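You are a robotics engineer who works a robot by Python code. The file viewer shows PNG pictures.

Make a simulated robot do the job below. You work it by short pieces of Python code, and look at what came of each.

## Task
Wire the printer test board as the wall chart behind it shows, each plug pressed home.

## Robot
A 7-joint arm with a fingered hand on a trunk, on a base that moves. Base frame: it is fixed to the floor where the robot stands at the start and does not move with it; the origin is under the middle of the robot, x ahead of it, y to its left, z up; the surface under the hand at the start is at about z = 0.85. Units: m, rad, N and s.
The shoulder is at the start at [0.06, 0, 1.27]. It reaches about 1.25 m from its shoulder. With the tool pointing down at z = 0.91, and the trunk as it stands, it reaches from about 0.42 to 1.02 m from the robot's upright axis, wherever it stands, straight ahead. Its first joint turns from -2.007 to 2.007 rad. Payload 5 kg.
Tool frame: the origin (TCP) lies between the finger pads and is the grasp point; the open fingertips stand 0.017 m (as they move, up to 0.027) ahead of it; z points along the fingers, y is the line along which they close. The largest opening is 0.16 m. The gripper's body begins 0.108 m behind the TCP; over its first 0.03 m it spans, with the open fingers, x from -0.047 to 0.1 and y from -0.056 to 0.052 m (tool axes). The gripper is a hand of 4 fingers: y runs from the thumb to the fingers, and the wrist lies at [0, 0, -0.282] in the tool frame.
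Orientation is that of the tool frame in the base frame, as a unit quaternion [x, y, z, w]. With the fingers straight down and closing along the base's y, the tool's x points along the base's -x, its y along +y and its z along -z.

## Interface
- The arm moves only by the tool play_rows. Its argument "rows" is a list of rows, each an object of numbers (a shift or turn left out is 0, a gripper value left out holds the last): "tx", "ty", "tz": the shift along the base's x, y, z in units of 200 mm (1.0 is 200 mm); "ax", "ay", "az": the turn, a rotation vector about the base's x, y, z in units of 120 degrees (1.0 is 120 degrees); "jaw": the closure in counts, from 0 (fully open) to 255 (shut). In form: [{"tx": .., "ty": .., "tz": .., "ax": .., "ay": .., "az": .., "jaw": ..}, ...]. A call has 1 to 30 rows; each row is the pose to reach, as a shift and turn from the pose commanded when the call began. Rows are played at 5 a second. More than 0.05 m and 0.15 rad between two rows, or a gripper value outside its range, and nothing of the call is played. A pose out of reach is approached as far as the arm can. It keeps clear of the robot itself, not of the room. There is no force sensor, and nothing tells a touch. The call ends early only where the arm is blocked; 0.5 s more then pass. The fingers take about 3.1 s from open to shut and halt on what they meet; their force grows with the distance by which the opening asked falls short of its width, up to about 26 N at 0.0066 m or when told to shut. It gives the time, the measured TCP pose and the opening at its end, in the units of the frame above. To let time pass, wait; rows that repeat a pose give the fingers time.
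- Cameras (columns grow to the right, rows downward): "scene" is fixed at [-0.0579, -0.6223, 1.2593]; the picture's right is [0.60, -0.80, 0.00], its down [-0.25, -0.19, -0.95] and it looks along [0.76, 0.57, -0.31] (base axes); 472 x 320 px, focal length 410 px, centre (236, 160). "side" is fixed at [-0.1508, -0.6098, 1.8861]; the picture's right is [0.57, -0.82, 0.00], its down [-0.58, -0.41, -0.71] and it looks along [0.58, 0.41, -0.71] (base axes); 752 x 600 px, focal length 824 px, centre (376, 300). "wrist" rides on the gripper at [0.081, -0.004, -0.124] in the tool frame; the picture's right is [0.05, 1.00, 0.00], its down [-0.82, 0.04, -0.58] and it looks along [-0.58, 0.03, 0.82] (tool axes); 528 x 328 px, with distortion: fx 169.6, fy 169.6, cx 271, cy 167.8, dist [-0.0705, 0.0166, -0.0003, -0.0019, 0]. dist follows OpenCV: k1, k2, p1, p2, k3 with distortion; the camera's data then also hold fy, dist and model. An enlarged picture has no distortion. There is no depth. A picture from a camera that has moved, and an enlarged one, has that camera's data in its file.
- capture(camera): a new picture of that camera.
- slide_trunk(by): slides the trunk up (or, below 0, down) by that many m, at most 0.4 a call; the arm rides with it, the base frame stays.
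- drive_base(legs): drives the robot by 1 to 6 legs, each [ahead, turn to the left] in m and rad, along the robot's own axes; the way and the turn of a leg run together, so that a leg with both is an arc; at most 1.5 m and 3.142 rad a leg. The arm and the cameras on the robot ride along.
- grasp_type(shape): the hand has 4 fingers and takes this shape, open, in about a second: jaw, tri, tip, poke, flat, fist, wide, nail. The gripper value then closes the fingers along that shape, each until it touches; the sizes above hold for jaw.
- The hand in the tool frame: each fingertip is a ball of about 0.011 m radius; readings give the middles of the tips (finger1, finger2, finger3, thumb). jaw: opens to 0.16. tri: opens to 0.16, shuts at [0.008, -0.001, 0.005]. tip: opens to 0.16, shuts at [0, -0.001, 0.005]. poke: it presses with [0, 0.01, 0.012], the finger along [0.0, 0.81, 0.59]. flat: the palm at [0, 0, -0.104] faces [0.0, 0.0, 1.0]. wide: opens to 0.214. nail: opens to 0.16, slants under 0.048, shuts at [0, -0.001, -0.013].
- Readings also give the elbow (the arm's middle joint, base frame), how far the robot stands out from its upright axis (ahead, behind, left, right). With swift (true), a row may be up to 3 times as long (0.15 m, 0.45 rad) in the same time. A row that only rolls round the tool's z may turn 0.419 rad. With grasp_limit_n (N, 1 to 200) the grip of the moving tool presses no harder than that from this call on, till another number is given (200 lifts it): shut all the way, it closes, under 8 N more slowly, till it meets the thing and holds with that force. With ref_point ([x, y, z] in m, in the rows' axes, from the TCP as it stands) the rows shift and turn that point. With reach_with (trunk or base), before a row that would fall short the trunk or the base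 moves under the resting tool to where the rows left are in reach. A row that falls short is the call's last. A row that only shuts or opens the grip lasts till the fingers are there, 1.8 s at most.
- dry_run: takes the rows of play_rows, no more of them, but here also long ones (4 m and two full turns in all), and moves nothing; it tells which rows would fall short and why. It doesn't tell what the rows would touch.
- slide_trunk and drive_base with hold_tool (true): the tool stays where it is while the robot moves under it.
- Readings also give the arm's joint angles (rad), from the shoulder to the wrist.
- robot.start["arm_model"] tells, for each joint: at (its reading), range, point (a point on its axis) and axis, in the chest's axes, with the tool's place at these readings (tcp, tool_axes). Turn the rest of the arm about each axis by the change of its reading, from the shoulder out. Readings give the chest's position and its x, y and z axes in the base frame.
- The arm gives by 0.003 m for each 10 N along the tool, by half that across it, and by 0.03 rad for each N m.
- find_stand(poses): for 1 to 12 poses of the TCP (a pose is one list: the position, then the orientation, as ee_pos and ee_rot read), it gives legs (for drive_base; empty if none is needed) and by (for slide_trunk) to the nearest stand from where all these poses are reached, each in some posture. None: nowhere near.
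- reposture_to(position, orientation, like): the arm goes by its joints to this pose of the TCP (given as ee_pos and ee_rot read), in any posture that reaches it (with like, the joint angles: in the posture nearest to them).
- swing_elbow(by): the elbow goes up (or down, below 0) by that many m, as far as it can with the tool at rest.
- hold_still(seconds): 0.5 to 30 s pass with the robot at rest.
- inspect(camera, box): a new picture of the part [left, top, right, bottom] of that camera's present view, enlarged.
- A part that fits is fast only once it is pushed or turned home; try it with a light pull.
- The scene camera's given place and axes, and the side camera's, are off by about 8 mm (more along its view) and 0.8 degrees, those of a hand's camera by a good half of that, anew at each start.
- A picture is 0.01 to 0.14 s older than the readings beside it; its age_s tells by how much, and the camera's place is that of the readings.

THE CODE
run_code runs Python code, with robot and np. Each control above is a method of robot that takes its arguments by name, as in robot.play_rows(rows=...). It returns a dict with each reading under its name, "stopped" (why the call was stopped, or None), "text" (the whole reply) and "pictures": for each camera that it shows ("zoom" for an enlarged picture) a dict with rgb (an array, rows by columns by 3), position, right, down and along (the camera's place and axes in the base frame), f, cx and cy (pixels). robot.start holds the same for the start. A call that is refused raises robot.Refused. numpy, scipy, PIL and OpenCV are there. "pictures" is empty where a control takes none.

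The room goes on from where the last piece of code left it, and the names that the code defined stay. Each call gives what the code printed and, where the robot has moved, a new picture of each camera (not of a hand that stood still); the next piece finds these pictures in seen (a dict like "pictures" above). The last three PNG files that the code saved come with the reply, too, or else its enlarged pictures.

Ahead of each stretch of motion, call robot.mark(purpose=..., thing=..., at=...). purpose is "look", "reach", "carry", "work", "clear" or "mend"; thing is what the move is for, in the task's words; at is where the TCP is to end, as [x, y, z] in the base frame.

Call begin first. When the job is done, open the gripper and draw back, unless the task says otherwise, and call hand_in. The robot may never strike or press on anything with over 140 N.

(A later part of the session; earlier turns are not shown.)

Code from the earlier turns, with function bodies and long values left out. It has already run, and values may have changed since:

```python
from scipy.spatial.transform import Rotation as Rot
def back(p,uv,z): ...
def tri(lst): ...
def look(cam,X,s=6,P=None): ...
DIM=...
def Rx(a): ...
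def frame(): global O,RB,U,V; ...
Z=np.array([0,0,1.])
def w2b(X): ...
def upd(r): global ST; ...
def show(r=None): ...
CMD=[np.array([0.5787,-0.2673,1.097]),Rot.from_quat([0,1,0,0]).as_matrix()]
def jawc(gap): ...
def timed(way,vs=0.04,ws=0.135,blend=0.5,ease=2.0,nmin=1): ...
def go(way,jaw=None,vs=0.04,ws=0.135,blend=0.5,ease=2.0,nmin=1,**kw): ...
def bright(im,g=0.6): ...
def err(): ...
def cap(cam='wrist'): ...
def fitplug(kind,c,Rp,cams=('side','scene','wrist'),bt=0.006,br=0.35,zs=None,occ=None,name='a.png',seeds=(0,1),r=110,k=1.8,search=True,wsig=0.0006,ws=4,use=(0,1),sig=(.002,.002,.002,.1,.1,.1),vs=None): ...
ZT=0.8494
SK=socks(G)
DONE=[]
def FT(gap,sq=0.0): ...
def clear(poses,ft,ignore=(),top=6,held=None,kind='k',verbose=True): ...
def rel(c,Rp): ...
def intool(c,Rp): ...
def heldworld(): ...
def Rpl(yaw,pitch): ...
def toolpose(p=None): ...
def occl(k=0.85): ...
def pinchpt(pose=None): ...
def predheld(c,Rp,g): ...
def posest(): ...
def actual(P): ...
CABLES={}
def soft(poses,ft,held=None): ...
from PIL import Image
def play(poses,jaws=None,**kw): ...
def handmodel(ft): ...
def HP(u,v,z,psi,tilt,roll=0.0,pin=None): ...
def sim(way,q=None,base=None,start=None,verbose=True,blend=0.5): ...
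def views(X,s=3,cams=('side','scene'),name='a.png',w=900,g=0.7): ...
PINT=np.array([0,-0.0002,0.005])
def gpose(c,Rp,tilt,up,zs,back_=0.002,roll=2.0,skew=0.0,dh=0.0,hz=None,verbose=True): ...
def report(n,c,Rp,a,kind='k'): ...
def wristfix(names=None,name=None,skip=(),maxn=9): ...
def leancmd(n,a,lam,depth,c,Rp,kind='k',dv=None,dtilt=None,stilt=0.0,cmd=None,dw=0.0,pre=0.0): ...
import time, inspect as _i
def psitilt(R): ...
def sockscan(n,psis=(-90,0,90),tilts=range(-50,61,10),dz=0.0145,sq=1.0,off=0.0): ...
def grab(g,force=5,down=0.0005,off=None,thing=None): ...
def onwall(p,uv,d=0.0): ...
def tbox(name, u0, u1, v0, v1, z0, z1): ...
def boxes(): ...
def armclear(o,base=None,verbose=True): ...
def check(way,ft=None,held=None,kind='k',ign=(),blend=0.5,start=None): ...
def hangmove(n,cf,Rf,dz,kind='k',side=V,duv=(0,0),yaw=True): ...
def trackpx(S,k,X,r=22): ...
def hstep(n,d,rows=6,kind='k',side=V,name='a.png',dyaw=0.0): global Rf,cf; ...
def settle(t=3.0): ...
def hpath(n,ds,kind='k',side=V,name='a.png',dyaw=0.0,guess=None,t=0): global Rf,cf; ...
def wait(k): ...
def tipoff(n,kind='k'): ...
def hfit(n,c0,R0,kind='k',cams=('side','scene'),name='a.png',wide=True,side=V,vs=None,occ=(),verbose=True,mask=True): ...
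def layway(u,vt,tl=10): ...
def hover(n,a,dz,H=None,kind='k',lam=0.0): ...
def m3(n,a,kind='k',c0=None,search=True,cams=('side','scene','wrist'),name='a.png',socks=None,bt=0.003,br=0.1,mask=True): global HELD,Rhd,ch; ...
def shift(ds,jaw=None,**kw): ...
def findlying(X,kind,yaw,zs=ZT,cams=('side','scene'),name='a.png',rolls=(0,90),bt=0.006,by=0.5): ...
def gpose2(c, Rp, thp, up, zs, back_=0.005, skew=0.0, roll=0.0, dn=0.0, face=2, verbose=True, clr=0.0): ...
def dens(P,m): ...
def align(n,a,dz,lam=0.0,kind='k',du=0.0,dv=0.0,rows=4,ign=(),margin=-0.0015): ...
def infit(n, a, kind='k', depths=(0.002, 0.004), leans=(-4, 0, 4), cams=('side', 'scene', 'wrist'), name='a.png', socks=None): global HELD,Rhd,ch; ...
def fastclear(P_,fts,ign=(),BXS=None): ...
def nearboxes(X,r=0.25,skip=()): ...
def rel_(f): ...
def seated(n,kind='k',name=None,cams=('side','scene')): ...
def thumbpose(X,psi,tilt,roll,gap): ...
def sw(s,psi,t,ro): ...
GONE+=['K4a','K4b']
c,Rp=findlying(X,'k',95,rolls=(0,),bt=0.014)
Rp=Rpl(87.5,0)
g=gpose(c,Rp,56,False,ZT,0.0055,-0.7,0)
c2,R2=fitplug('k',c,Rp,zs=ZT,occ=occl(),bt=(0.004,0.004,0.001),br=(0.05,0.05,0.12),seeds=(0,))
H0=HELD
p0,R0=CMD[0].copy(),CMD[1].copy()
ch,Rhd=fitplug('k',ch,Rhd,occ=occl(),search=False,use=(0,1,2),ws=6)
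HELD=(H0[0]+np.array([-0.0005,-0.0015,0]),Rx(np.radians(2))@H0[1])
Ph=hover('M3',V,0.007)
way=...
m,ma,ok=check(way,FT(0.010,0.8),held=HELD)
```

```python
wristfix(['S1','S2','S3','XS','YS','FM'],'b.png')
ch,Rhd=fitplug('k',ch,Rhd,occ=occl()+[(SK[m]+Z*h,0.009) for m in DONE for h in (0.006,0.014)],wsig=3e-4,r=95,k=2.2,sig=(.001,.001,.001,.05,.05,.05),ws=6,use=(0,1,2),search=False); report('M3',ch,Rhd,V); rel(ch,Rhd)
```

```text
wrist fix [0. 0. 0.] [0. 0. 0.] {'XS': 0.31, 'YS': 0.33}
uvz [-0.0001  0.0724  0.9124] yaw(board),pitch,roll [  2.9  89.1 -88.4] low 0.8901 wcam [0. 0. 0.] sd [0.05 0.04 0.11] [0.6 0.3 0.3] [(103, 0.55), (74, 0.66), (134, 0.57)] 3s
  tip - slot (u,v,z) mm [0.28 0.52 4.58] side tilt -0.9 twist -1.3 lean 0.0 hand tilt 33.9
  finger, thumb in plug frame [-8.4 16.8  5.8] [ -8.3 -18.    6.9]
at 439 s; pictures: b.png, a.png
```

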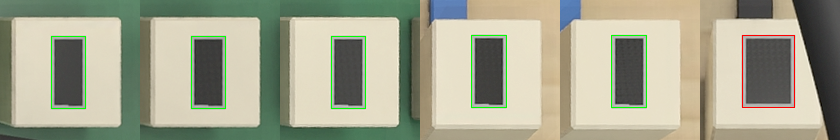

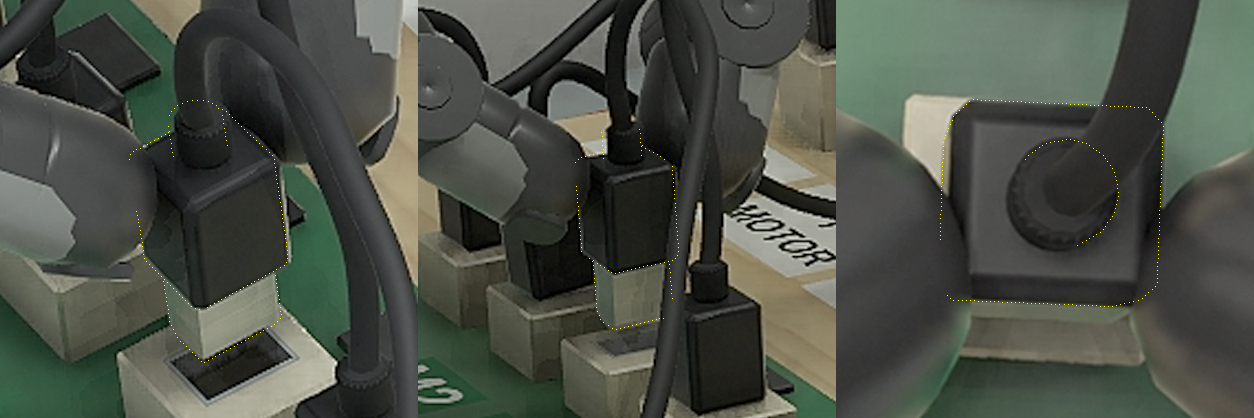

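```python
ps_=[cap(c) for c in ('side','scene','wrist')]
Image.fromarray(ps_[0]['rgb']).save('b.png'); Image.fromarray(ps_[2]['rgb']).resize((1056,656)).save('c.png')
m3('M3',V,c0=(ch,Rhd),search=False)
```

```text
  wrist fix [-0.46 -0.35  0.32] [ 0.04  0.02 -0.04] {'S1': 0.02, 'S2': 0.02, 'XS': 0.01}
uvz [0.0001 0.072  0.9125] yaw(board),pitch,roll [-167.4   89.1  101.2] low 0.8902 wcam [-0.   0.1 -0. ] sd [0.08 0.08 0.12] [0.6 0.3 0.3] [(105, 0.65), (74, 0.74), (137, 0.58)] 3s
  tip - slot (u,v,z) mm [-0.23  0.11  4.74] side tilt 0.8 twist -1.4 lean -0.2 hand tilt 33.9
  finger, thumb in plug frame [-7.5 16.8  5.8] [ -8.4 -18.    6.9]
at 439 s; pictures: b.png, c.png, a.png
```

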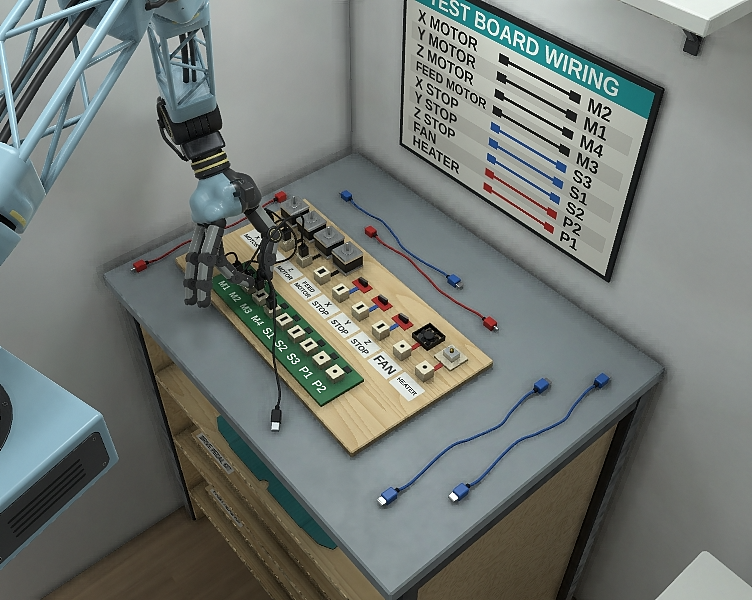

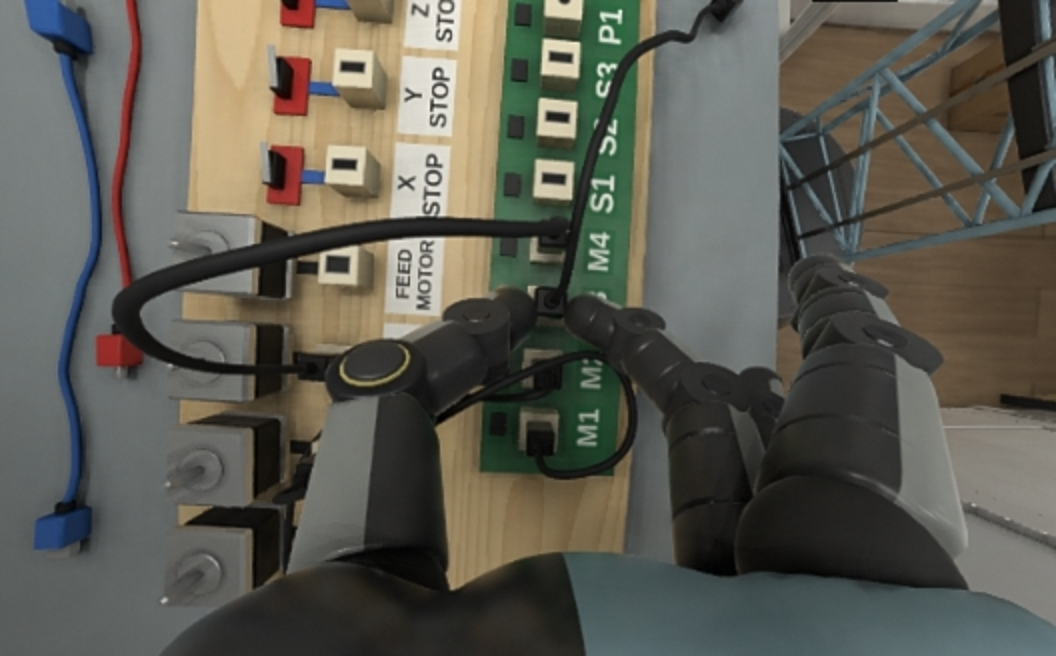

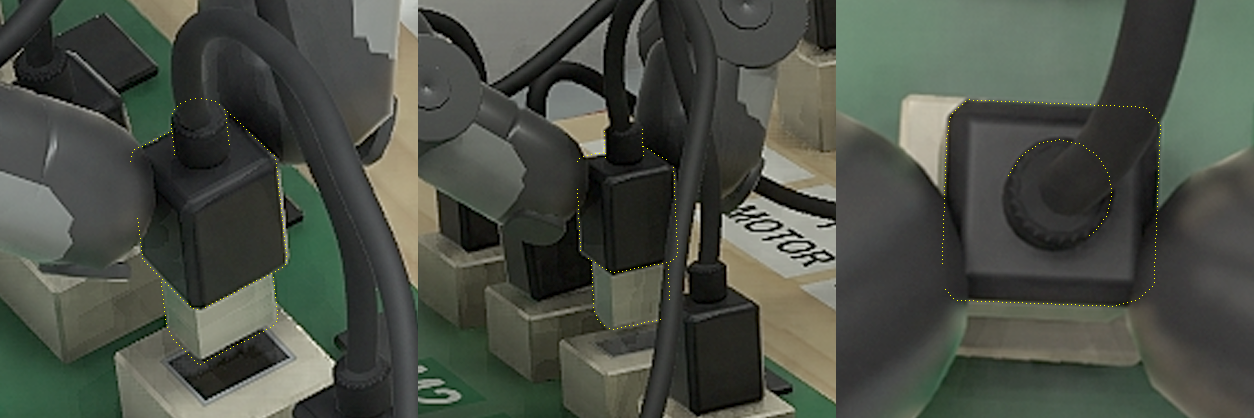

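```python
robot.mark(purpose='carry',thing='black lead plug into M3',at=(CMD[0]-Z*0.008).tolist())
P_=leancmd('M3',V,0.5,-0.0015,ch,Rhd,'k',dv=0.0)
print(((P_[0]-CMD[0])@RB*1e3).round(2), np.degrees(Rot.from_matrix(P_[1]@CMD[1].T).as_rotvec()@RB).round(2))
ps=timed([tuple(CMD),P_],0.004,0.03,ease=1.5,nmin=3)+[(P_[0]-Z*d,P_[1]) for d in (0.0015,0.003,0.004,0.0048)]
print(clear([actual(p) for p in ps],np.array(ST['fingertips']),top=4))
r=play(ps); show()
ch=ch-Z*0.008
infit('M3',V,depths=(0.001,0.003),leans=(-4,0,4))
```

```text
[-0.04 -0.51 -3.13] [ 0.68 -0.83 -1.39]
  clearance mm: fingernail/sockM3 13.0@6, thumb/plugM2 13.7@6, finger/plugM2 15.8@6, thumbDIP/stubM2 16.0@6 of 7
0.012961378126595518
t 440.7 stop None pos [0.5791, 0.1348, 0.9196] rot [-0.561, 0.776, -0.166, -0.236] gap 0.0093
 tips [[0.03, 0.1103, -0.0025], [0.0008, 0.0161, 0.007], [-0.0299, 0.1092, -0.0022], [0.0002, -0.0182, 0.004]]
 q [-0.182, 1.107, 0.33, 1.625, 2.302, -1.086, 1.367] elbow [0.446, 0.0961, 1.5382]
  wrist fix [ 0.2  -1.34  0.59] [0.08 0.06 0.02] {'S1': 0.0, 'S2': 0.01, 'XS': 0.01}
  tip - slot (u,v,z) mm [ 0.1   0.36 -2.11] side tilt -0.0 twist 0.5 lean -0.5 hand tilt 33.2
   [(71, 0.82), (50, 0.7), (141, 0.6)] [177, 142, 113, 110, 110, 93]
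  finger, thumb in plug frame [-7.4 16.5  5.8] [ -9.2 -17.8   7.7]
at 441 s; pictures: scene, wrist, side, a.png
```

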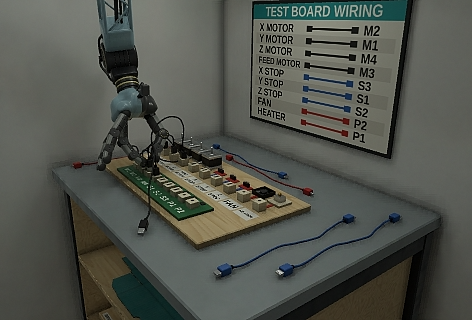

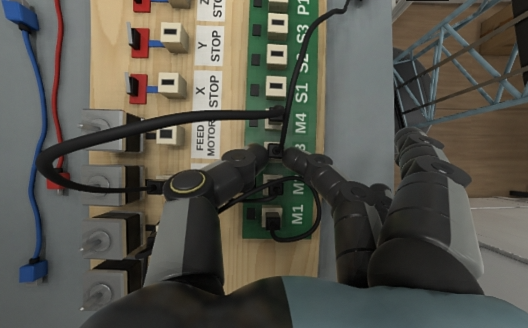

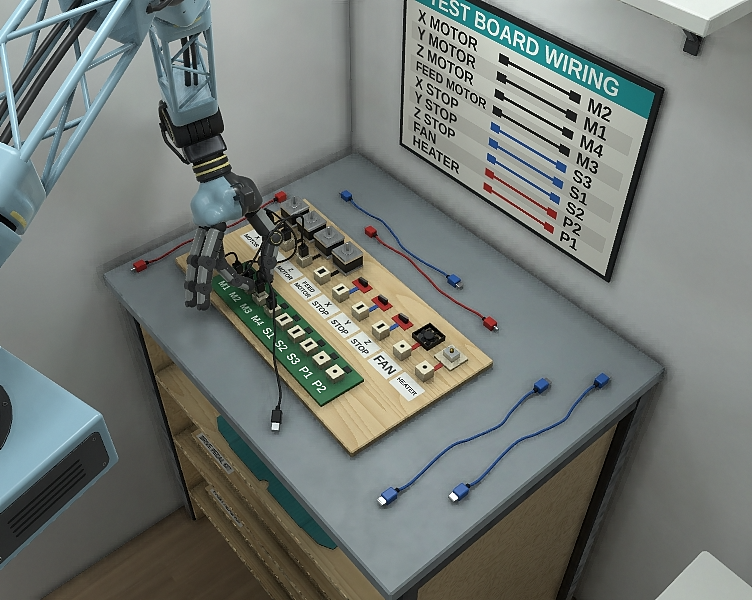

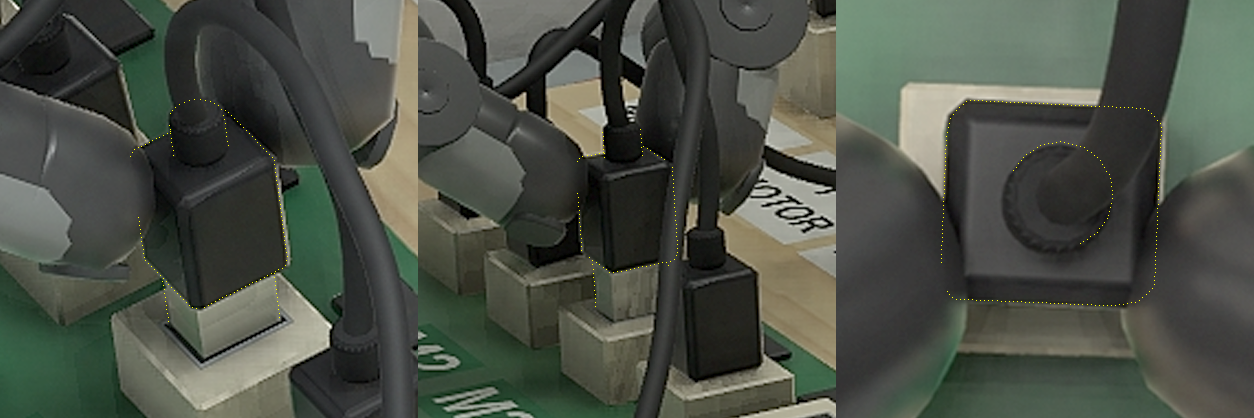

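```python
robot.mark(purpose='work',thing='press black plug into M3',at=(CMD[0]-Z*0.007).tolist())
r=shift([(0,-0.4,-1),(0,-1.0,-2.5),(0,-1.6,-4),(0,-2.1,-5.5),(0,-2.4,-6.5)],255,grasp_limit_n=14); show()
infit('M3',V,depths=(0.004,0.006,0.008),leans=(-4,0,4))
```

```text
t 442.0 stop None pos [0.5771, 0.1334, 0.9132] rot [-0.561, 0.776, -0.166, -0.236] gap 0.0103
 tips [[0.0299, 0.094, 0.0046], [-0.0004, 0.0149, 0.0066], [-0.0302, 0.0951, 0.0033], [-0.0004, -0.0177, 0.0041]]
 q [-0.182, 1.115, 0.326, 1.625, 2.297, -1.079, 1.37] elbow [0.4479, 0.0951, 1.534]
  wrist fix [-0.29  0.26  0.48] [-0.02  0.01  0.01] {'S1': 0.02, 'S2': 0.02, 'XS': 0.01}
  tip - slot (u,v,z) mm [-0.05 -0.59 -6.2 ] side tilt 0.0 twist 0.0 lean 0.3 hand tilt 33.2
   [(67, 0.85), (43, 0.74), (126, 0.63)] [168, 168, 166, 142, 141, 123, 86, 81, 72]
  finger, thumb in plug frame [-5.7 15.2  6.5] [ -7.6 -17.4   7.4]
at 442 s; pictures: scene, wrist, side, a.png
```

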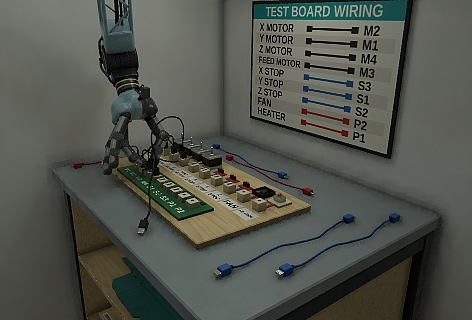

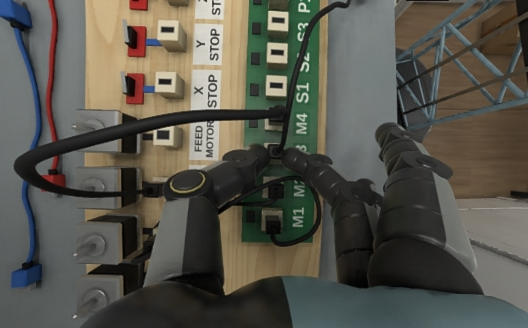

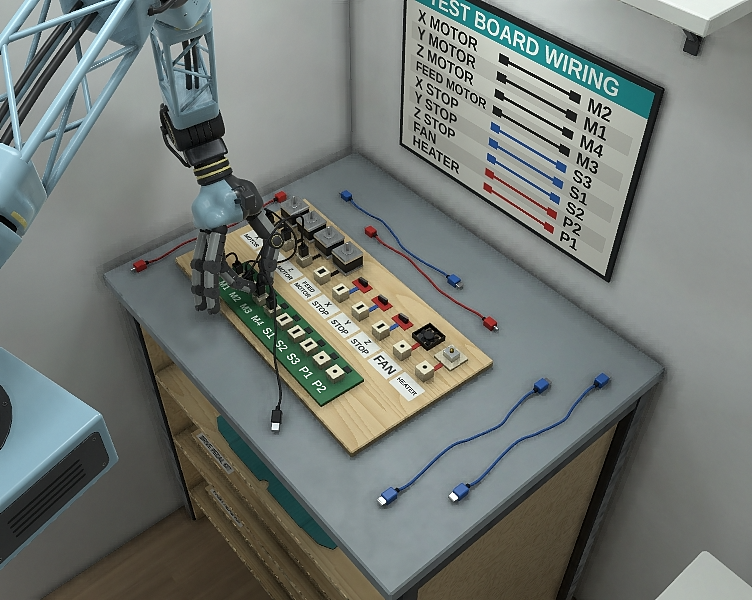

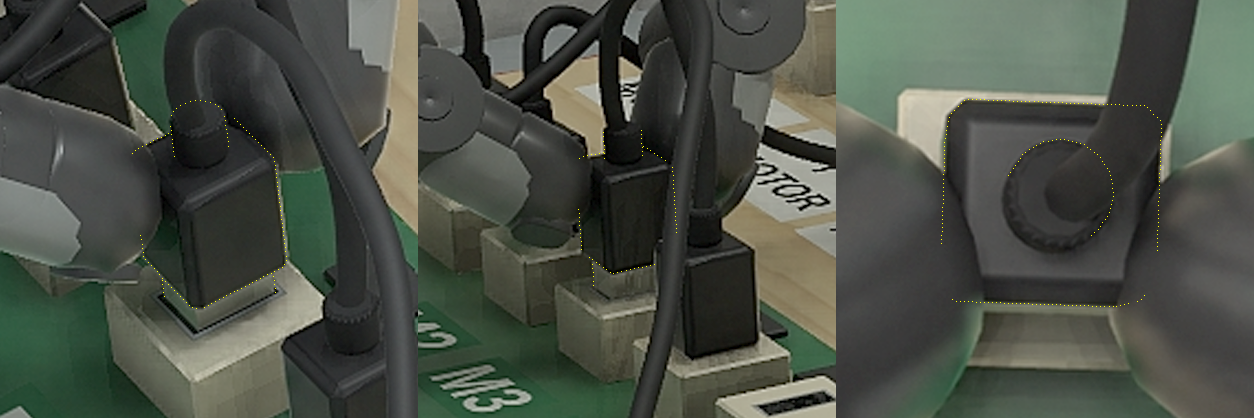

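```python
print(DIM)
robot.mark(purpose='work',thing='press black plug home in M3',at=(CMD[0]-Z*0.008).tolist())
r=shift([(0,-0.2,-1.2),(0,-0.4,-3),(0,-0.6,-4.8),(0,-0.7,-6.4),(0,-0.8,-7.5),(0,-0.8,-8)],255,grasp_limit_n=19); show()
infit('M3',V,depths=(0.009,0.011),leans=(-3,0,3))
```

```text
{'k': array([0.02  , 0.0146, 0.0134, 0.0122, 0.0118, 0.0082, 0.002 , 0.0002, 0.0013]), 'b': array([0.02  , 0.015 , 0.014 , 0.009 , 0.0116, 0.0047, 0.002 , 0.0004, 0.0013]), 'r': array([0.02  , 0.015 , 0.014 , 0.011 , 0.0042, 0.0042, 0.0015, 0.0008, 0.0008])}
t 443.4 stop None pos [0.5774, 0.1337, 0.9074] rot [-0.561, 0.776, -0.166, -0.236] gap 0.0103
 tips [[0.0299, 0.094, 0.0046], [-0.0004, 0.0149, 0.0066], [-0.0302, 0.0951, 0.0033], [-0.0004, -0.0177, 0.0041]]
 q [-0.182, 1.126, 0.325, 1.62, 2.293, -1.073, 1.374] elbow [0.4494, 0.0981, 1.5299]
  wrist fix [ 0.55 -1.48 -0.54] [0.03 0.03 0.17] {'S1': 0.02, 'FM': 0.04, 'S2': 0.01, 'XS': 0.03}
  tip - slot (u,v,z) mm [ -0.16  -0.52 -12.  ] side tilt -0.0 twist -0.4 lean 0.4 hand tilt 33.2
   [(65, 0.78), (39, 0.82), (126, 0.63)] [162, 162, 130, 128, 104, 58]
  finger, thumb in plug frame [-5.6 15.1  6.5] [ -7.4 -17.6   7.1]
at 443 s; pictures: scene, wrist, side, a.png
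```

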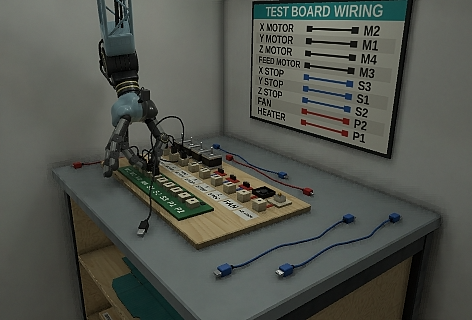

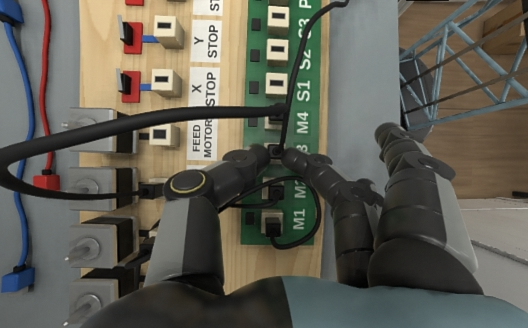

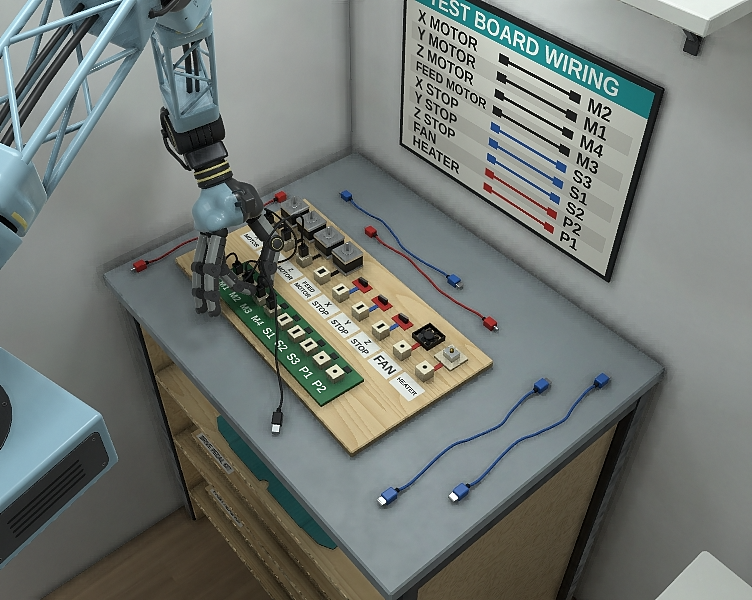

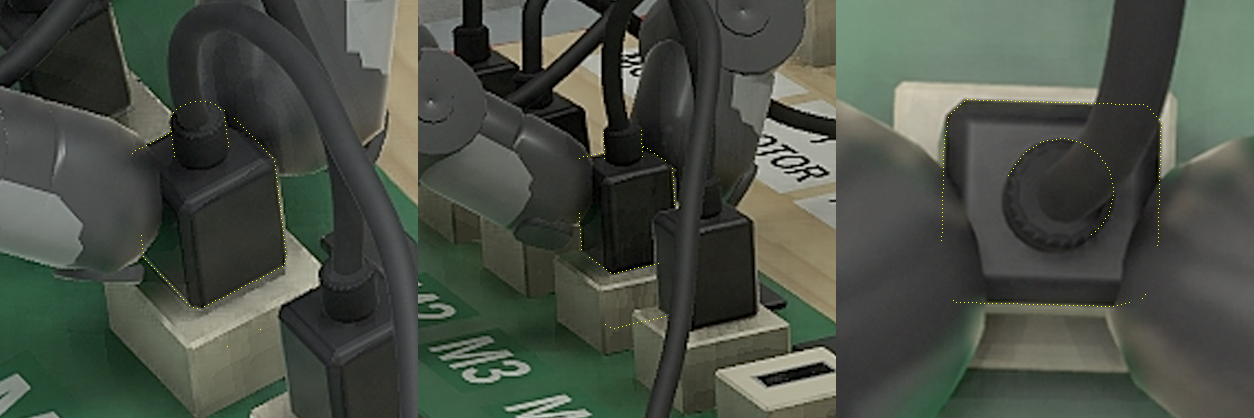

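```python
r=shift([(0,0,-1),(0,0,-2),(0,0,-2.3)],255,grasp_limit_n=19); show()
infit('M3',V,depths=(0.012,),leans=(0,),name=None)
robot.mark(purpose='work',thing='light pull on the M3 plug',at=(CMD[0]+Z*0.007).tolist())
p1,R0=CMD[0].copy(),CMD[1].copy()
play([(p1+Z*0.0075*f+V*0.0015*min(1,f*1.5),R0) for f in(0.33,0.55,0.8,1)],255,grasp_limit_n=2); show()
infit('M3',V,depths=(0.010,0.012),leans=(0,))
h,im=seated('M3'); h2,im2=seated('M2'); Image.fromarray(np.vstack([im,im2])).save('b.png')
```

```text
t 444.3 stop None pos [0.5774, 0.1339, 0.9069] rot [-0.561, 0.776, -0.166, -0.236] gap 0.0101
 tips [[0.0299, 0.094, 0.0046], [-0.0004, 0.0149, 0.0066], [-0.0302, 0.0951, 0.0033], [0.0002, -0.0162, 0.0034]]
 q [-0.183, 1.126, 0.325, 1.618, 2.293, -1.073, 1.374] elbow [0.4499, 0.0997, 1.5283]
  wrist fix [ 0.45 -1.38 -0.17] [0.01 0.02 0.15] {'S1': 0.03, 'FM': 0.03, 'S2': 0.02, 'XS': 0.02}
  tip - slot (u,v,z) mm [ -0.07  -0.36 -12.43] side tilt -0.0 twist -0.1 lean 0.1 hand tilt 33.2
   [(63, 0.79), (35, 0.86), (121, 0.62)] [154]
  finger, thumb in plug frame [-5.2 15.1  6.4] [ -8. -16.   7.]
t 445.6 stop None pos [0.5777, 0.1343, 0.9092] rot [-0.561, 0.776, -0.166, -0.236] gap 0.0102
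 tips [[0.0303, 0.1071, -0.0021], [0.0008, 0.0153, 0.0075], [-0.0297, 0.1063, -0.0019], [0.0003, -0.0194, 0.004]]
 q [-0.182, 1.122, 0.326, 1.623, 2.295, -1.073, 1.374] elbow [0.4501, 0.0958, 1.5277]
  wrist fix [-0.41  0.54 -0.04] [-0.04  0.01  0.01] {'S1': 0.03, 'FM': 0.01, 'S2': 0.03, 'XS': 0.02}
  tip - slot (u,v,z) mm [ -0.08  -0.65 -12.21] side tilt -0.2 twist -0.4 lean 0.2 hand tilt 33.2
   [(68, 0.79), (38, 0.82), (142, 0.61)] [171, 170]
  finger, thumb in plug frame [-6.6 16.2  5.4] [ -8.9 -18.5   7. ]
  M3   proud -0.3 mm, foot off [ 0.  -0.3], top leans u -0.0 v -0.2 deg [(63, 0.87), (34, 0.94)]
  M2   proud 0.9 mm, foot off [-0.5  0.3], top leans u -4.4 v -0.7 deg [(56, 0.75), (28, 0.68)]
at 446 s; pictures: scene, wrist, side, a.png, b.png
```

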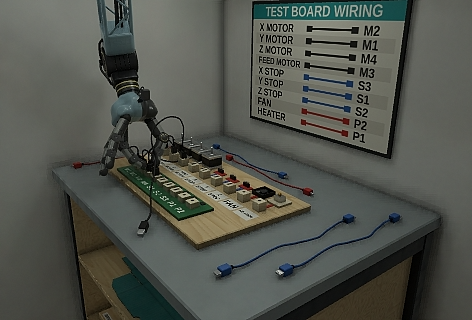

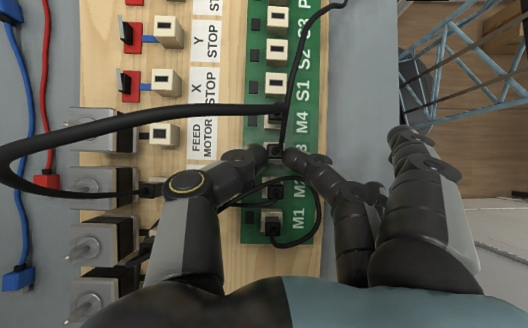

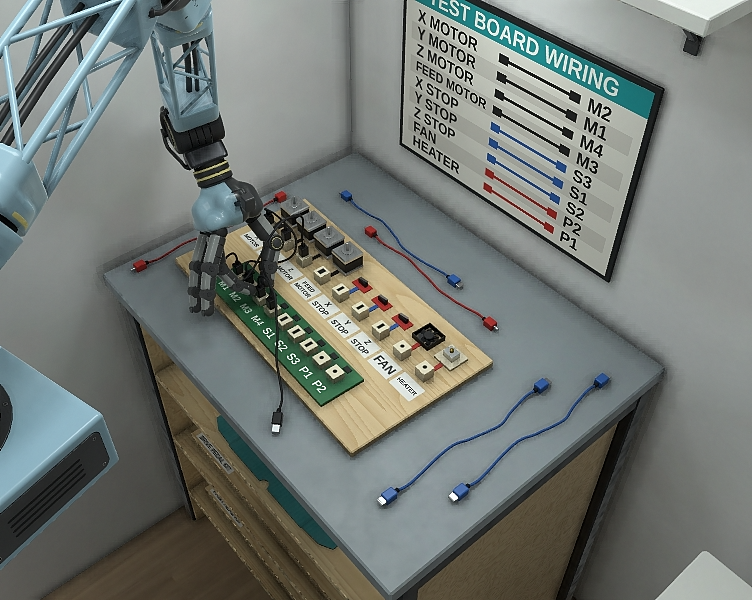

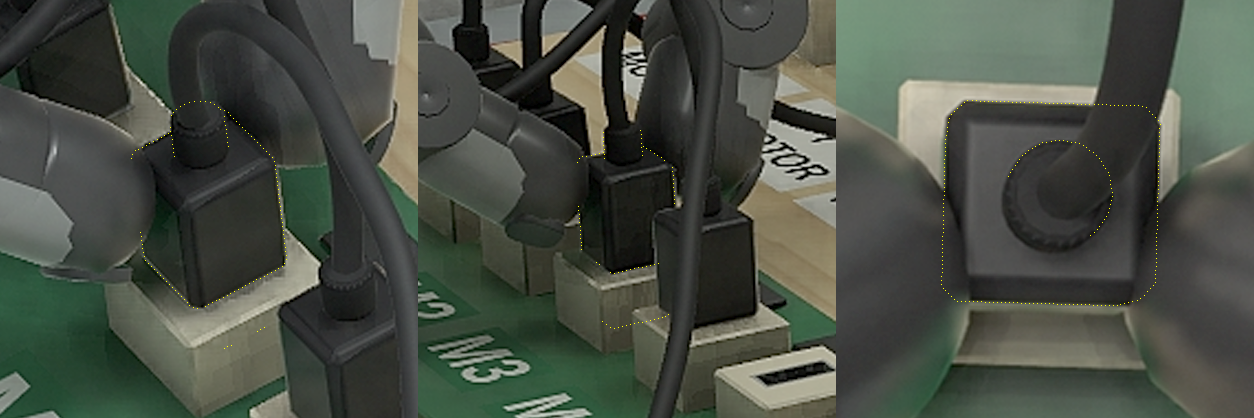

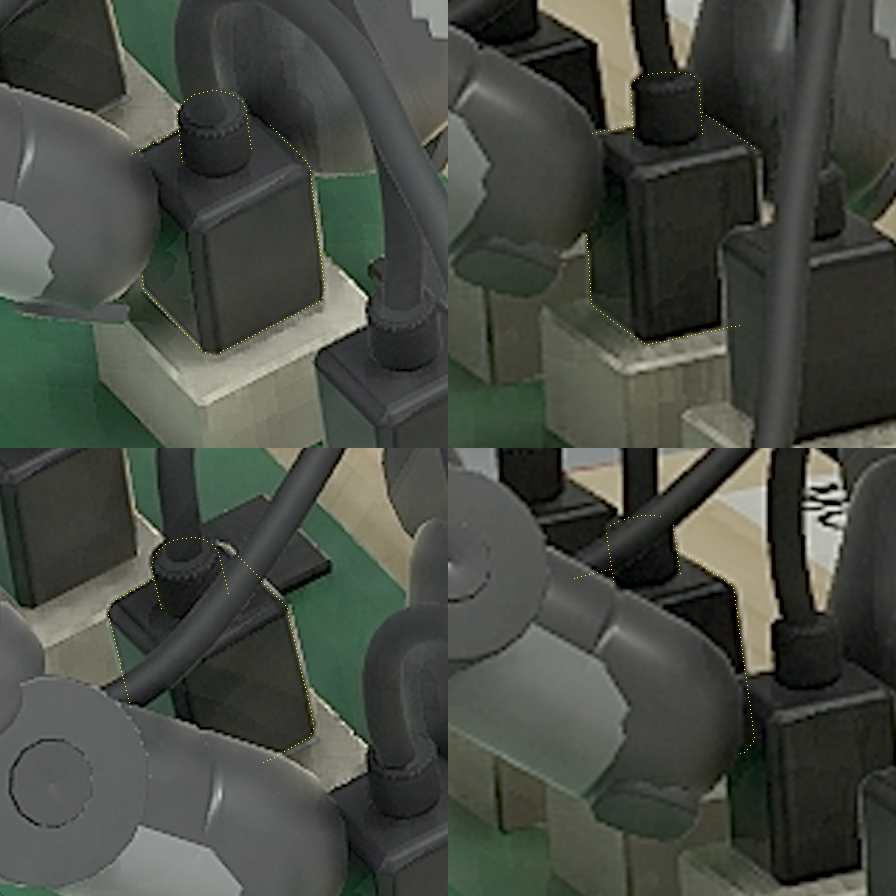

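```python
DONE.append('M3'); print(DONE, GONE)
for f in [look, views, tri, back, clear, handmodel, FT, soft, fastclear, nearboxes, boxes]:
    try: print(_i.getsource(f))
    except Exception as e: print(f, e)
X=SK['M2']+Z*0.02
vs=[look(cm,X,z) for cm,z in (('side',6),('scene',5),('wrist',4))]
for p,nm in zip(vs,'abc'): Image.fromarray(bright(p['rgb'],0.6)).save(nm+'.png')
```

```text
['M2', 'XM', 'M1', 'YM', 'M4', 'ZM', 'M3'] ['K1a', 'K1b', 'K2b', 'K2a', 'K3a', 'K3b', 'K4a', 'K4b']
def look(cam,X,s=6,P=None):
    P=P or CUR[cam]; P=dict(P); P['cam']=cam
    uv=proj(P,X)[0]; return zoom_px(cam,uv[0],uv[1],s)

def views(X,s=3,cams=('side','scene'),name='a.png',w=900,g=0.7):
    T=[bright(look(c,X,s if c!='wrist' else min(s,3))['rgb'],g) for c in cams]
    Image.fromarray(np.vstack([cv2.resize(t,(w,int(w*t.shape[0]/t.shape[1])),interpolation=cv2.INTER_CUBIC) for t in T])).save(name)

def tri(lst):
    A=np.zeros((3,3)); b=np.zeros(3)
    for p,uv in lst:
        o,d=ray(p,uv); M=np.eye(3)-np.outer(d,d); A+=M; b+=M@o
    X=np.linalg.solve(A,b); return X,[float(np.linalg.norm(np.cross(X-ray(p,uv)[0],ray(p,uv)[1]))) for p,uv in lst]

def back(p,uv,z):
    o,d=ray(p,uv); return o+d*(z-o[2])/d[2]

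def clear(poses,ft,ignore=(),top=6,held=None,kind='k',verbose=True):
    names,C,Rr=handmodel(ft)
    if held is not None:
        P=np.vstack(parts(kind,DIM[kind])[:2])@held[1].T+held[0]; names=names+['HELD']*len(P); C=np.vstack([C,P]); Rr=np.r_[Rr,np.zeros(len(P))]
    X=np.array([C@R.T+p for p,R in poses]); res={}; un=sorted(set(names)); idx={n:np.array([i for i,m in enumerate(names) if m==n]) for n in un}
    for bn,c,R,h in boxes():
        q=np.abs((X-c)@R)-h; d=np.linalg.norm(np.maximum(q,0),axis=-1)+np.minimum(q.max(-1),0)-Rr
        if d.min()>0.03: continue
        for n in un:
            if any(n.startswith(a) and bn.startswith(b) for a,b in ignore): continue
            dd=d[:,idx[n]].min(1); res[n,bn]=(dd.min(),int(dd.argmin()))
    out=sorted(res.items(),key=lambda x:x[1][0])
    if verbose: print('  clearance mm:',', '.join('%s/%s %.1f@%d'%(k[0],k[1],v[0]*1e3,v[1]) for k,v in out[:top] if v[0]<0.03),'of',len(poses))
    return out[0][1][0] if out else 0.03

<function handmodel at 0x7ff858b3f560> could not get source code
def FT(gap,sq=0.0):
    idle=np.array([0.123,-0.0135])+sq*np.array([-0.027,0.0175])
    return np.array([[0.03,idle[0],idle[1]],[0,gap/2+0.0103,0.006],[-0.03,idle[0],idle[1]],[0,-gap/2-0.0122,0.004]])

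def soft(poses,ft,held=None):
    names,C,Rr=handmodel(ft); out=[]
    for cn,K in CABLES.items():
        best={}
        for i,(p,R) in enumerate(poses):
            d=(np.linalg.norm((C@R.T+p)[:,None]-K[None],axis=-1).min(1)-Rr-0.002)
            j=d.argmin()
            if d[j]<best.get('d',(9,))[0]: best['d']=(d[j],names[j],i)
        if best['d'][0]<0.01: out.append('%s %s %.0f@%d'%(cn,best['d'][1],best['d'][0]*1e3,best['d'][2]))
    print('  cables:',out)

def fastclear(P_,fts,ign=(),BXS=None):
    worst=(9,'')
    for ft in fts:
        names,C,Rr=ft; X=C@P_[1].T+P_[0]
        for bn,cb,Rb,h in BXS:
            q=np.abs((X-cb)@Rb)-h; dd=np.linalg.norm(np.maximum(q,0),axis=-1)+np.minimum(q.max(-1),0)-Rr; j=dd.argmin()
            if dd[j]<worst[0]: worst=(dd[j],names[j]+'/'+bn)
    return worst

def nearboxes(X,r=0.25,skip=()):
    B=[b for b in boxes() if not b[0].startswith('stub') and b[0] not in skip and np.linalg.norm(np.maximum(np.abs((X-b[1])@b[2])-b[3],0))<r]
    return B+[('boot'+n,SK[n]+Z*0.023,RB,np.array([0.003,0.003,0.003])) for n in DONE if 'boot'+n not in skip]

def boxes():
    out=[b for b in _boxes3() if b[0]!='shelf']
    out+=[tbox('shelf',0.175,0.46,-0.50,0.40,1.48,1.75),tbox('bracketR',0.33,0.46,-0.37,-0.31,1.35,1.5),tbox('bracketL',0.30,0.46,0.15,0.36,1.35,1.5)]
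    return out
at 446 s; pictures: a.png, b.png, c.png
```

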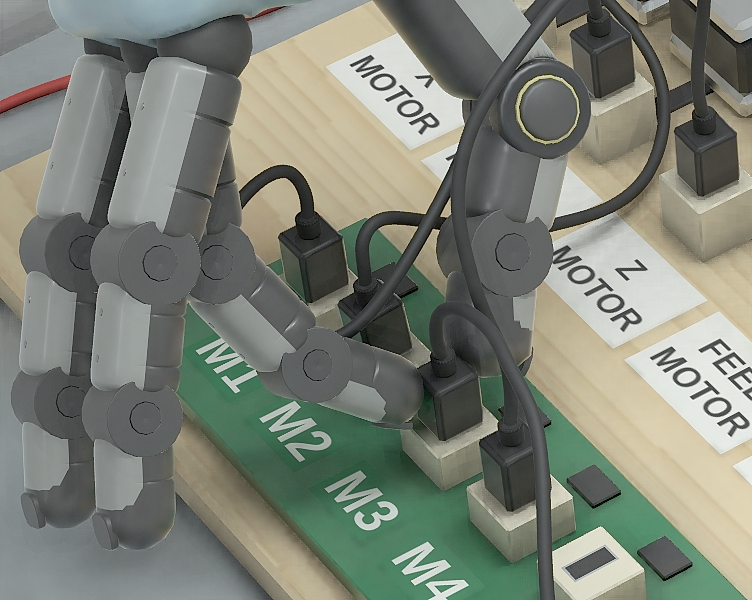

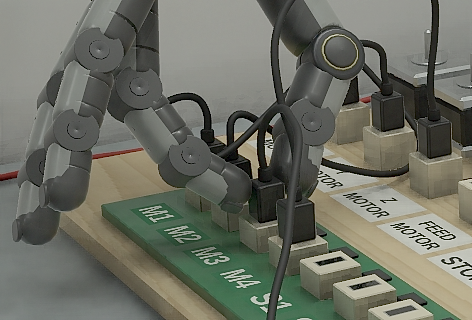

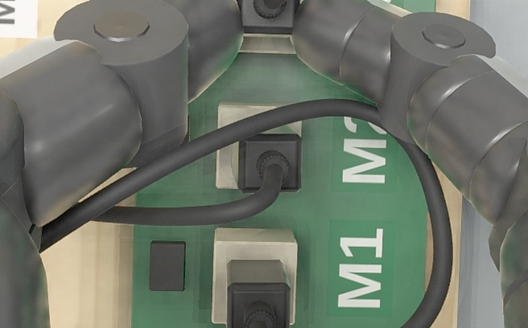

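```python
def dens(P,n=200):
    P=np.array(P,float); s=np.r_[0,np.cumsum(np.linalg.norm(np.diff(P,axis=0),axis=1))]; t=np.linspace(0,s[-1],n); return np.c_[tuple(np.interp(t,s,P[:,k]) for k in range(P.shape[1]))]
def tricurve(pa,A,pb,B):
    B=dens(B); out=[]
    for a in A:
        r=[tri([(pa,a),(pb,b)]) for b in B]; j=int(np.argmin([x[1][0] for x in r])); out.append((r[j][0],r[j][1][0],j))
    return out
sd_,sc_,wr_=vs
K2w=[(410,328),(435,290),(440,230),(428,175),(400,128),(360,108),(320,106),(280,115),(240,131),(180,163),(120,197),(60,232),(0,268)]
K2s=[(340,332),(360,321),(380,298),(400,270),(420,238),(440,202),(455,172)]
for X,e,j in tricurve(sd_,K2s,wr_,K2w[3:]): print('K2',((X-SK['M2'])@RB*1e3).round(1),round(e*1e3,1),j)
K1w=[(272,165),(268,195),(245,208),(200,215),(150,215),(100,211),(50,203),(0,190)]
K1s=[(364,270),(364,245),(372,226),(390,217),(415,220),(440,222)]
for X,e,j in tricurve(sd_,K1s,wr_,K1w): print('K1',((X-SK['M2'])@RB*1e3).round(1),round(e*1e3,1),j)
for uv in K2w[:6]: print(uv,[((back(wr_,uv,z)-SK['M2'])@RB*1e3).round(0) for z in (0.88,0.895,0.91)])
print((pinchpt(toolpose())-SK['M3'])@RB*1e3)
```

```text
K2 [-19.4 -13.9  29.3] 0.0 41
K2 [-12.8 -14.1  29.8] 0.0 53
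K2 [ -5.  -12.9  33.3] 0.0 67
K2 [ 4.  -9.9 36.8] 0.0 85
K2 [14.2 -4.6 39.5] 0.0 108
K2 [25.   1.3 43.1] 0.0 134
K2 [33.5  6.1 46.6] 0.0 156
K1 [ 1.8  8.5 24.5] 0.0 30
K1 [ 1.1  4.7 37.4] 0.0 25
K1 [ 0.2 -3.7 51.3] 0.0 4
K1 [11.7  7.2 40.5] 0.0 61
K1 [20.8  9.8 32.4] 0.0 89
K1 [29.5 11.3 25.6] 0.0 113
(410, 328) [array([-43.,  49.,  -6.]), array([-39.,  43.,   9.]), array([-35.,  36.,  24.])]
(435, 290) [array([-50.,  38.,  -6.]), array([-45.,  33.,   9.]), array([-40.,  28.,  24.])]
(440, 230) [array([-51.,  22.,  -6.]), array([-46.,  18.,   9.]), array([-41.,  14.,  24.])]
(428, 175) [array([-47.,   7.,  -6.]), array([-42.,   4.,   9.]), array([-37.,   1.,  24.])]
(400, 128) [array([-39.,  -6.,  -6.]), array([-35.,  -8.,   9.]), array([-31.,  -9.,  24.])]
(360, 108) [array([-27., -11.,  -6.]), array([-24., -12.,   9.]), array([-21., -13.,  24.])]
[-0.5181  5.4106 17.6704]
at 446 s; pictures: none, as the robot has not moved
```

```python
M2p=SK['M2']
def relpts(n,L): return dens([SK[n]+RB@np.array(x)*1e-3 for x in L],60)
CABLES.clear()
CABLES['K2']=relpts('M2',[(0,36,26),(-5,38,38),(-20,40,38),(-35,36,26),(-41,14,24),(-37,1,24),(-31,-9,26),(-19,-14,29),(-5,-13,33),(14,-5,40),(33,6,47),(70,30,62),(100,52,62),(117,60,35)])
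CABLES['K1']=relpts('M2',[(-2,0,26),(1,4,37),(12,7,40),(21,10,32),(30,11,26),(60,14,5)])
CABLES['K3']=relpts('M2',[(0,-72,26),(3,-72,70),(20,-66,115),(55,-48,135),(95,-20,110),(115,0,60),(117,4,26)])
print(np.round(psitilt(CMD[1]),1),PINT,(posest()@RB*1e3).round(1), (toolpose()[0]-CMD[0])@RB*1e3, np.degrees(Rot.from_matrix(toolpose()[1]@CMD[1].T).as_rotvec()@RB))
um,vm=w2b(M2p)[:2]
for t in (-8,0,8,15):
    g=HP(um-0.0005,vm,M2p[2]+0.0168,-90,t,1,PINT); print(t); clear([g],FT(0.03),top=5); soft([g],FT(0.03)); clear([g],FT(0.0095,1),top=5,ignore=[('finger','plugM2'),('thumb','plugM2')]); soft([g],FT(0.0095,1))
    o=sim([tuple(CMD),g]); 
```

```text
[-91.1  33.2   0.6] [ 0.     -0.0002  0.005 ] [0.3 1.2 0.4] [-0.4832  1.088  -0.3546] [-0.2342 -0.2103  0.2036]
-8
  clearance mm: thumb/plugM2 7.0@0, finger/plugM2 8.4@0, thumb/sockM2 11.1@0, thumb/stubM2 11.5@0, finger/sockM2 11.8@0 of 1
  cables: ['K2 finger -8@0', 'K1 thumb -2@0', 'K3 palm -7@0']
  clearance mm: thumb/stubM2 1.3@0, finger/stubM2 3.1@0, fingernail/sockM2 4.2@0, thumb/sockM2 6.1@0, finger/sockM2 6.5@0 of 1
  cables: ['K2 finger -7@0', 'K1 thumbDIP -2@0', 'K3 palm -7@0']
  sim end [ 0.2   1.01  0.5   1.93  2.22 -0.36  1.26] err 0.0000 margin j5 0.57 maxstep 0.07 elbow Vt 0.04..0.20
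0
  clearance mm: thumb/plugM2 7.0@0, finger/plugM2 8.4@0, thumb/sockM2 11.1@0, thumb/stubM2 11.5@0, finger/sockM2 11.8@0 of 1
  cables: ['K2 finger -8@0', 'K1 thumb -3@0', 'K3 palm 7@0']
  clearance mm: thumb/stubM2 1.3@0, finger/stubM2 3.1@0, fingernail/sockM2 4.6@0, thumb/sockM2 6.1@0, finger/sockM2 6.5@0 of 1
  cables: ['K2 thumbmid -7@0', 'K1 thumb -3@0', 'K3 palm 7@0']
  sim end [ 0.11  1.01  0.47  1.88  2.24 -0.49  1.3 ] err 0.0000 margin j5 0.57 maxstep 0.06 elbow Vt 0.08..0.20
8
  clearance mm: thumb/plugM2 7.0@0, finger/plugM2 8.4@0, thumb/sockM2 11.1@0, thumb/stubM2 11.5@0, finger/sockM2 11.8@0 of 1
  cables: ['K2 finger -8@0', 'K1 thumb -4@0']
  clearance mm: thumb/stubM2 1.3@0, finger/stubM2 3.1@0, fingernail/sockM2 4.2@0, thumb/sockM2 6.1@0, finger/sockM2 6.5@0 of 1
  cables: ['K2 thumbmid -10@0', 'K1 thumb -6@0']
  sim end [ 0.02  1.02  0.44  1.82  2.26 -0.64  1.33] err 0.0000 margin j5 0.57 maxstep 0.06 elbow Vt 0.12..0.20
15
  clearance mm: thumb/plugM2 7.0@0, finger/plugM2 8.4@0, thumb/sockM2 11.0@0, thumb/stubM2 11.5@0, finger/sockM2 11.8@0 of 1
  cables: ['K2 thumbmid -9@0', 'K1 thumb -5@0']
  clearance mm: thumb/stubM2 1.3@0, finger/stubM2 3.0@0, fingernail/sockM2 4.0@0, thumb/sockM2 6.0@0, finger/sockM2 6.5@0 of 1
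  cables: ['K2 thumbmid -12@0', 'K1 thumb -7@0']
  sim end [-0.04  1.05  0.41  1.76  2.27 -0.77  1.34] err 0.0000 margin j5 0.57 maxstep 0.06 elbow Vt 0.15..0.20
at 446 s; pictures: none, as the robot has not moved
```

```python
g=HP(um-0.0003,vm-0.001,M2p[2]+0.0170,-90,2,0.5,PINT)
robot.mark(purpose='mend',thing='re-press the tilted M2 plug',at=g[0].tolist())
st=(CMD[0].copy(),CMD[1].copy())
u3,v3=w2b(SK['M3'])[:2]
way=[HP(u3,v3+0.016,M2p[2]+0.019,-90,17,0.5,PINT),g]
ps=[st]+timed([st]+way,0.008,0.09,ease=1.5)
print(len(ps)); clear(ps,FT(0.027),top=6); soft(ps,FT(0.027))
r=play(ps,jawc(0.027),grasp_limit_n=20); show()
print((pinchpt(toolpose())-SK['M2'])@RB*1e3,(posest()@RB*1e3).round(1))
vs=[look(cm,SK['M2']+Z*0.02,z) for cm,z in (('side',6),('scene',5),('wrist',4))]
for p,nm in zip(vs,'abc'): Image.fromarray(bright(p['rgb'],0.6)).save(nm+'.png')
```

```text
9
  clearance mm: thumb/plugM3 5.6@0, thumb/plugM2 5.7@8, finger/plugM2 6.7@7, finger/plugM3 6.8@1, thumb/stubM3 10.0@0, thumb/stubM2 10.1@8 of 9
  cables: ['K2 finger -9@6', 'K1 thumb -3@8']
t 448.3 stop None pos [0.5857, 0.1595, 0.9088] rot [-0.592, 0.806, -0.009, -0.015] gap 0.027
 tips [[0.0296, 0.1249, -0.0139], [-0.0007, 0.0239, 0.0058], [-0.0304, 0.1236, -0.0148], [0.0005, -0.0258, 0.0041]]
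 q [0.075, 1.004, 0.443, 1.869, 2.234, -0.518, 1.325] elbow [0.4345, -0.0139, 1.5872]
[-2.191  -0.39   16.4988] [0.7 0.4 0.6]
at 448 s; pictures: scene, wrist, side, a.png, b.png, c.png
```

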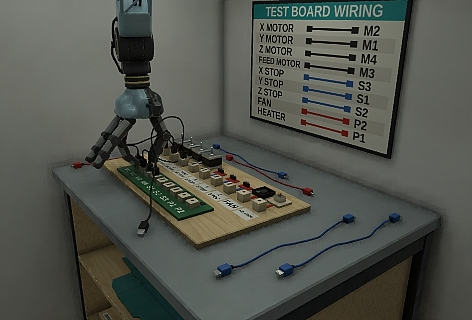

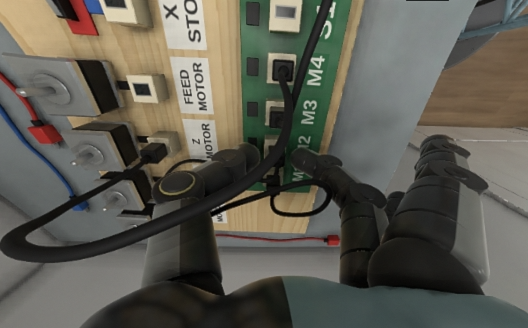

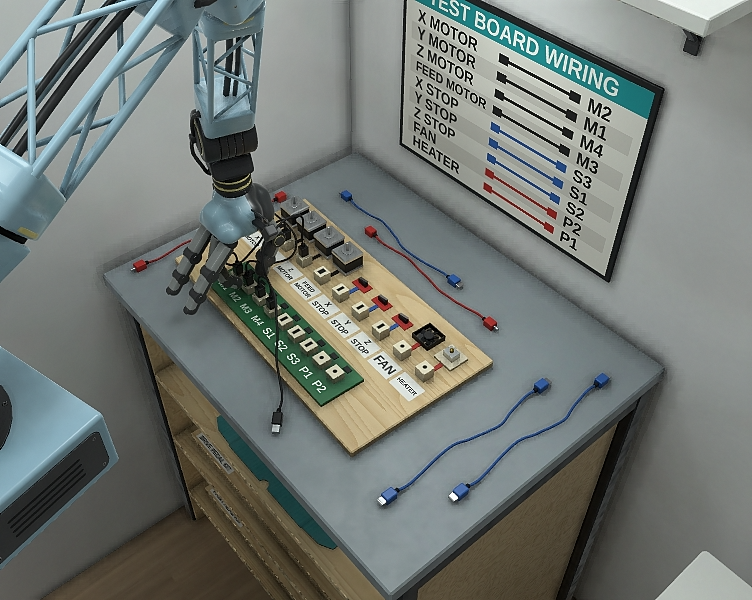

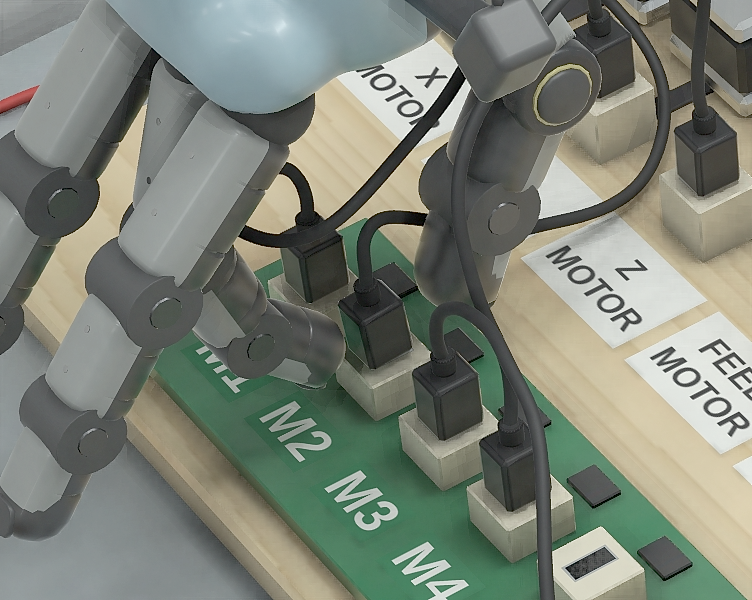

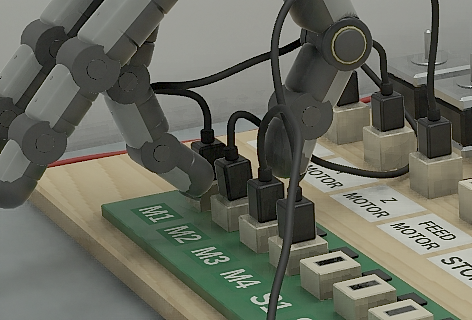

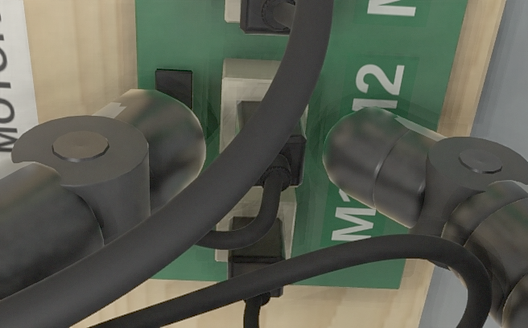

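```python
robot.mark(purpose='mend',thing='pinch and press the M2 plug home again',at=(CMD[0]-Z*0.005).tolist())
p0=CMD[0]+U*0.0010; R0=CMD[1].copy()
play([(p0,R0)]*2,[jawc(0.016),255],grasp_limit_n=18); show()
h,im=seated('M2')
play([(p0-Z*0.0055*f,R0) for f in(0.22,0.55,0.85,1.0)]); show()
print((pinchpt(toolpose())-SK['M2'])@RB*1e3)
h,im2=seated('M2'); Image.fromarray(np.vstack([im,im2])).save('a.png')
```

```text
t 449.6 stop None pos [0.5874, 0.1589, 0.9094] rot [-0.592, 0.806, -0.009, -0.016] gap 0.011
 tips [[0.0295, 0.1243, -0.0141], [-0.0002, 0.0198, 0.0057], [-0.0304, 0.1236, -0.0148], [-0.0001, -0.0141, 0.0043]]
 q [0.079, 1.007, 0.447, 1.864, 2.236, -0.522, 1.319] elbow [0.4353, -0.0156, 1.5832]
  M2   proud 0.8 mm, foot off [-0.6 -0.1], top leans u -4.0 v 1.7 deg [(43, 0.81), (28, 0.86)]
t 450.8 stop None pos [0.5877, 0.1583, 0.9064] rot [-0.592, 0.806, -0.009, -0.016] gap 0.0116
 tips [[0.0299, 0.0991, 0.003], [0.0, 0.0179, 0.0061], [-0.0298, 0.0984, 0.004], [-0.0002, -0.0143, 0.0025]]
 q [0.077, 1.009, 0.445, 1.864, 2.234, -0.518, 1.321] elbow [0.4382, -0.0171, 1.5832]
[-3.3198 -0.7442 16.1209]
  M2   proud 0.7 mm, foot off [-0.7 -0.2], top leans u -4.3 v 1.4 deg [(42, 0.81), (25, 0.84)]
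at 451 s; pictures: scene, wrist, side, a.png
```

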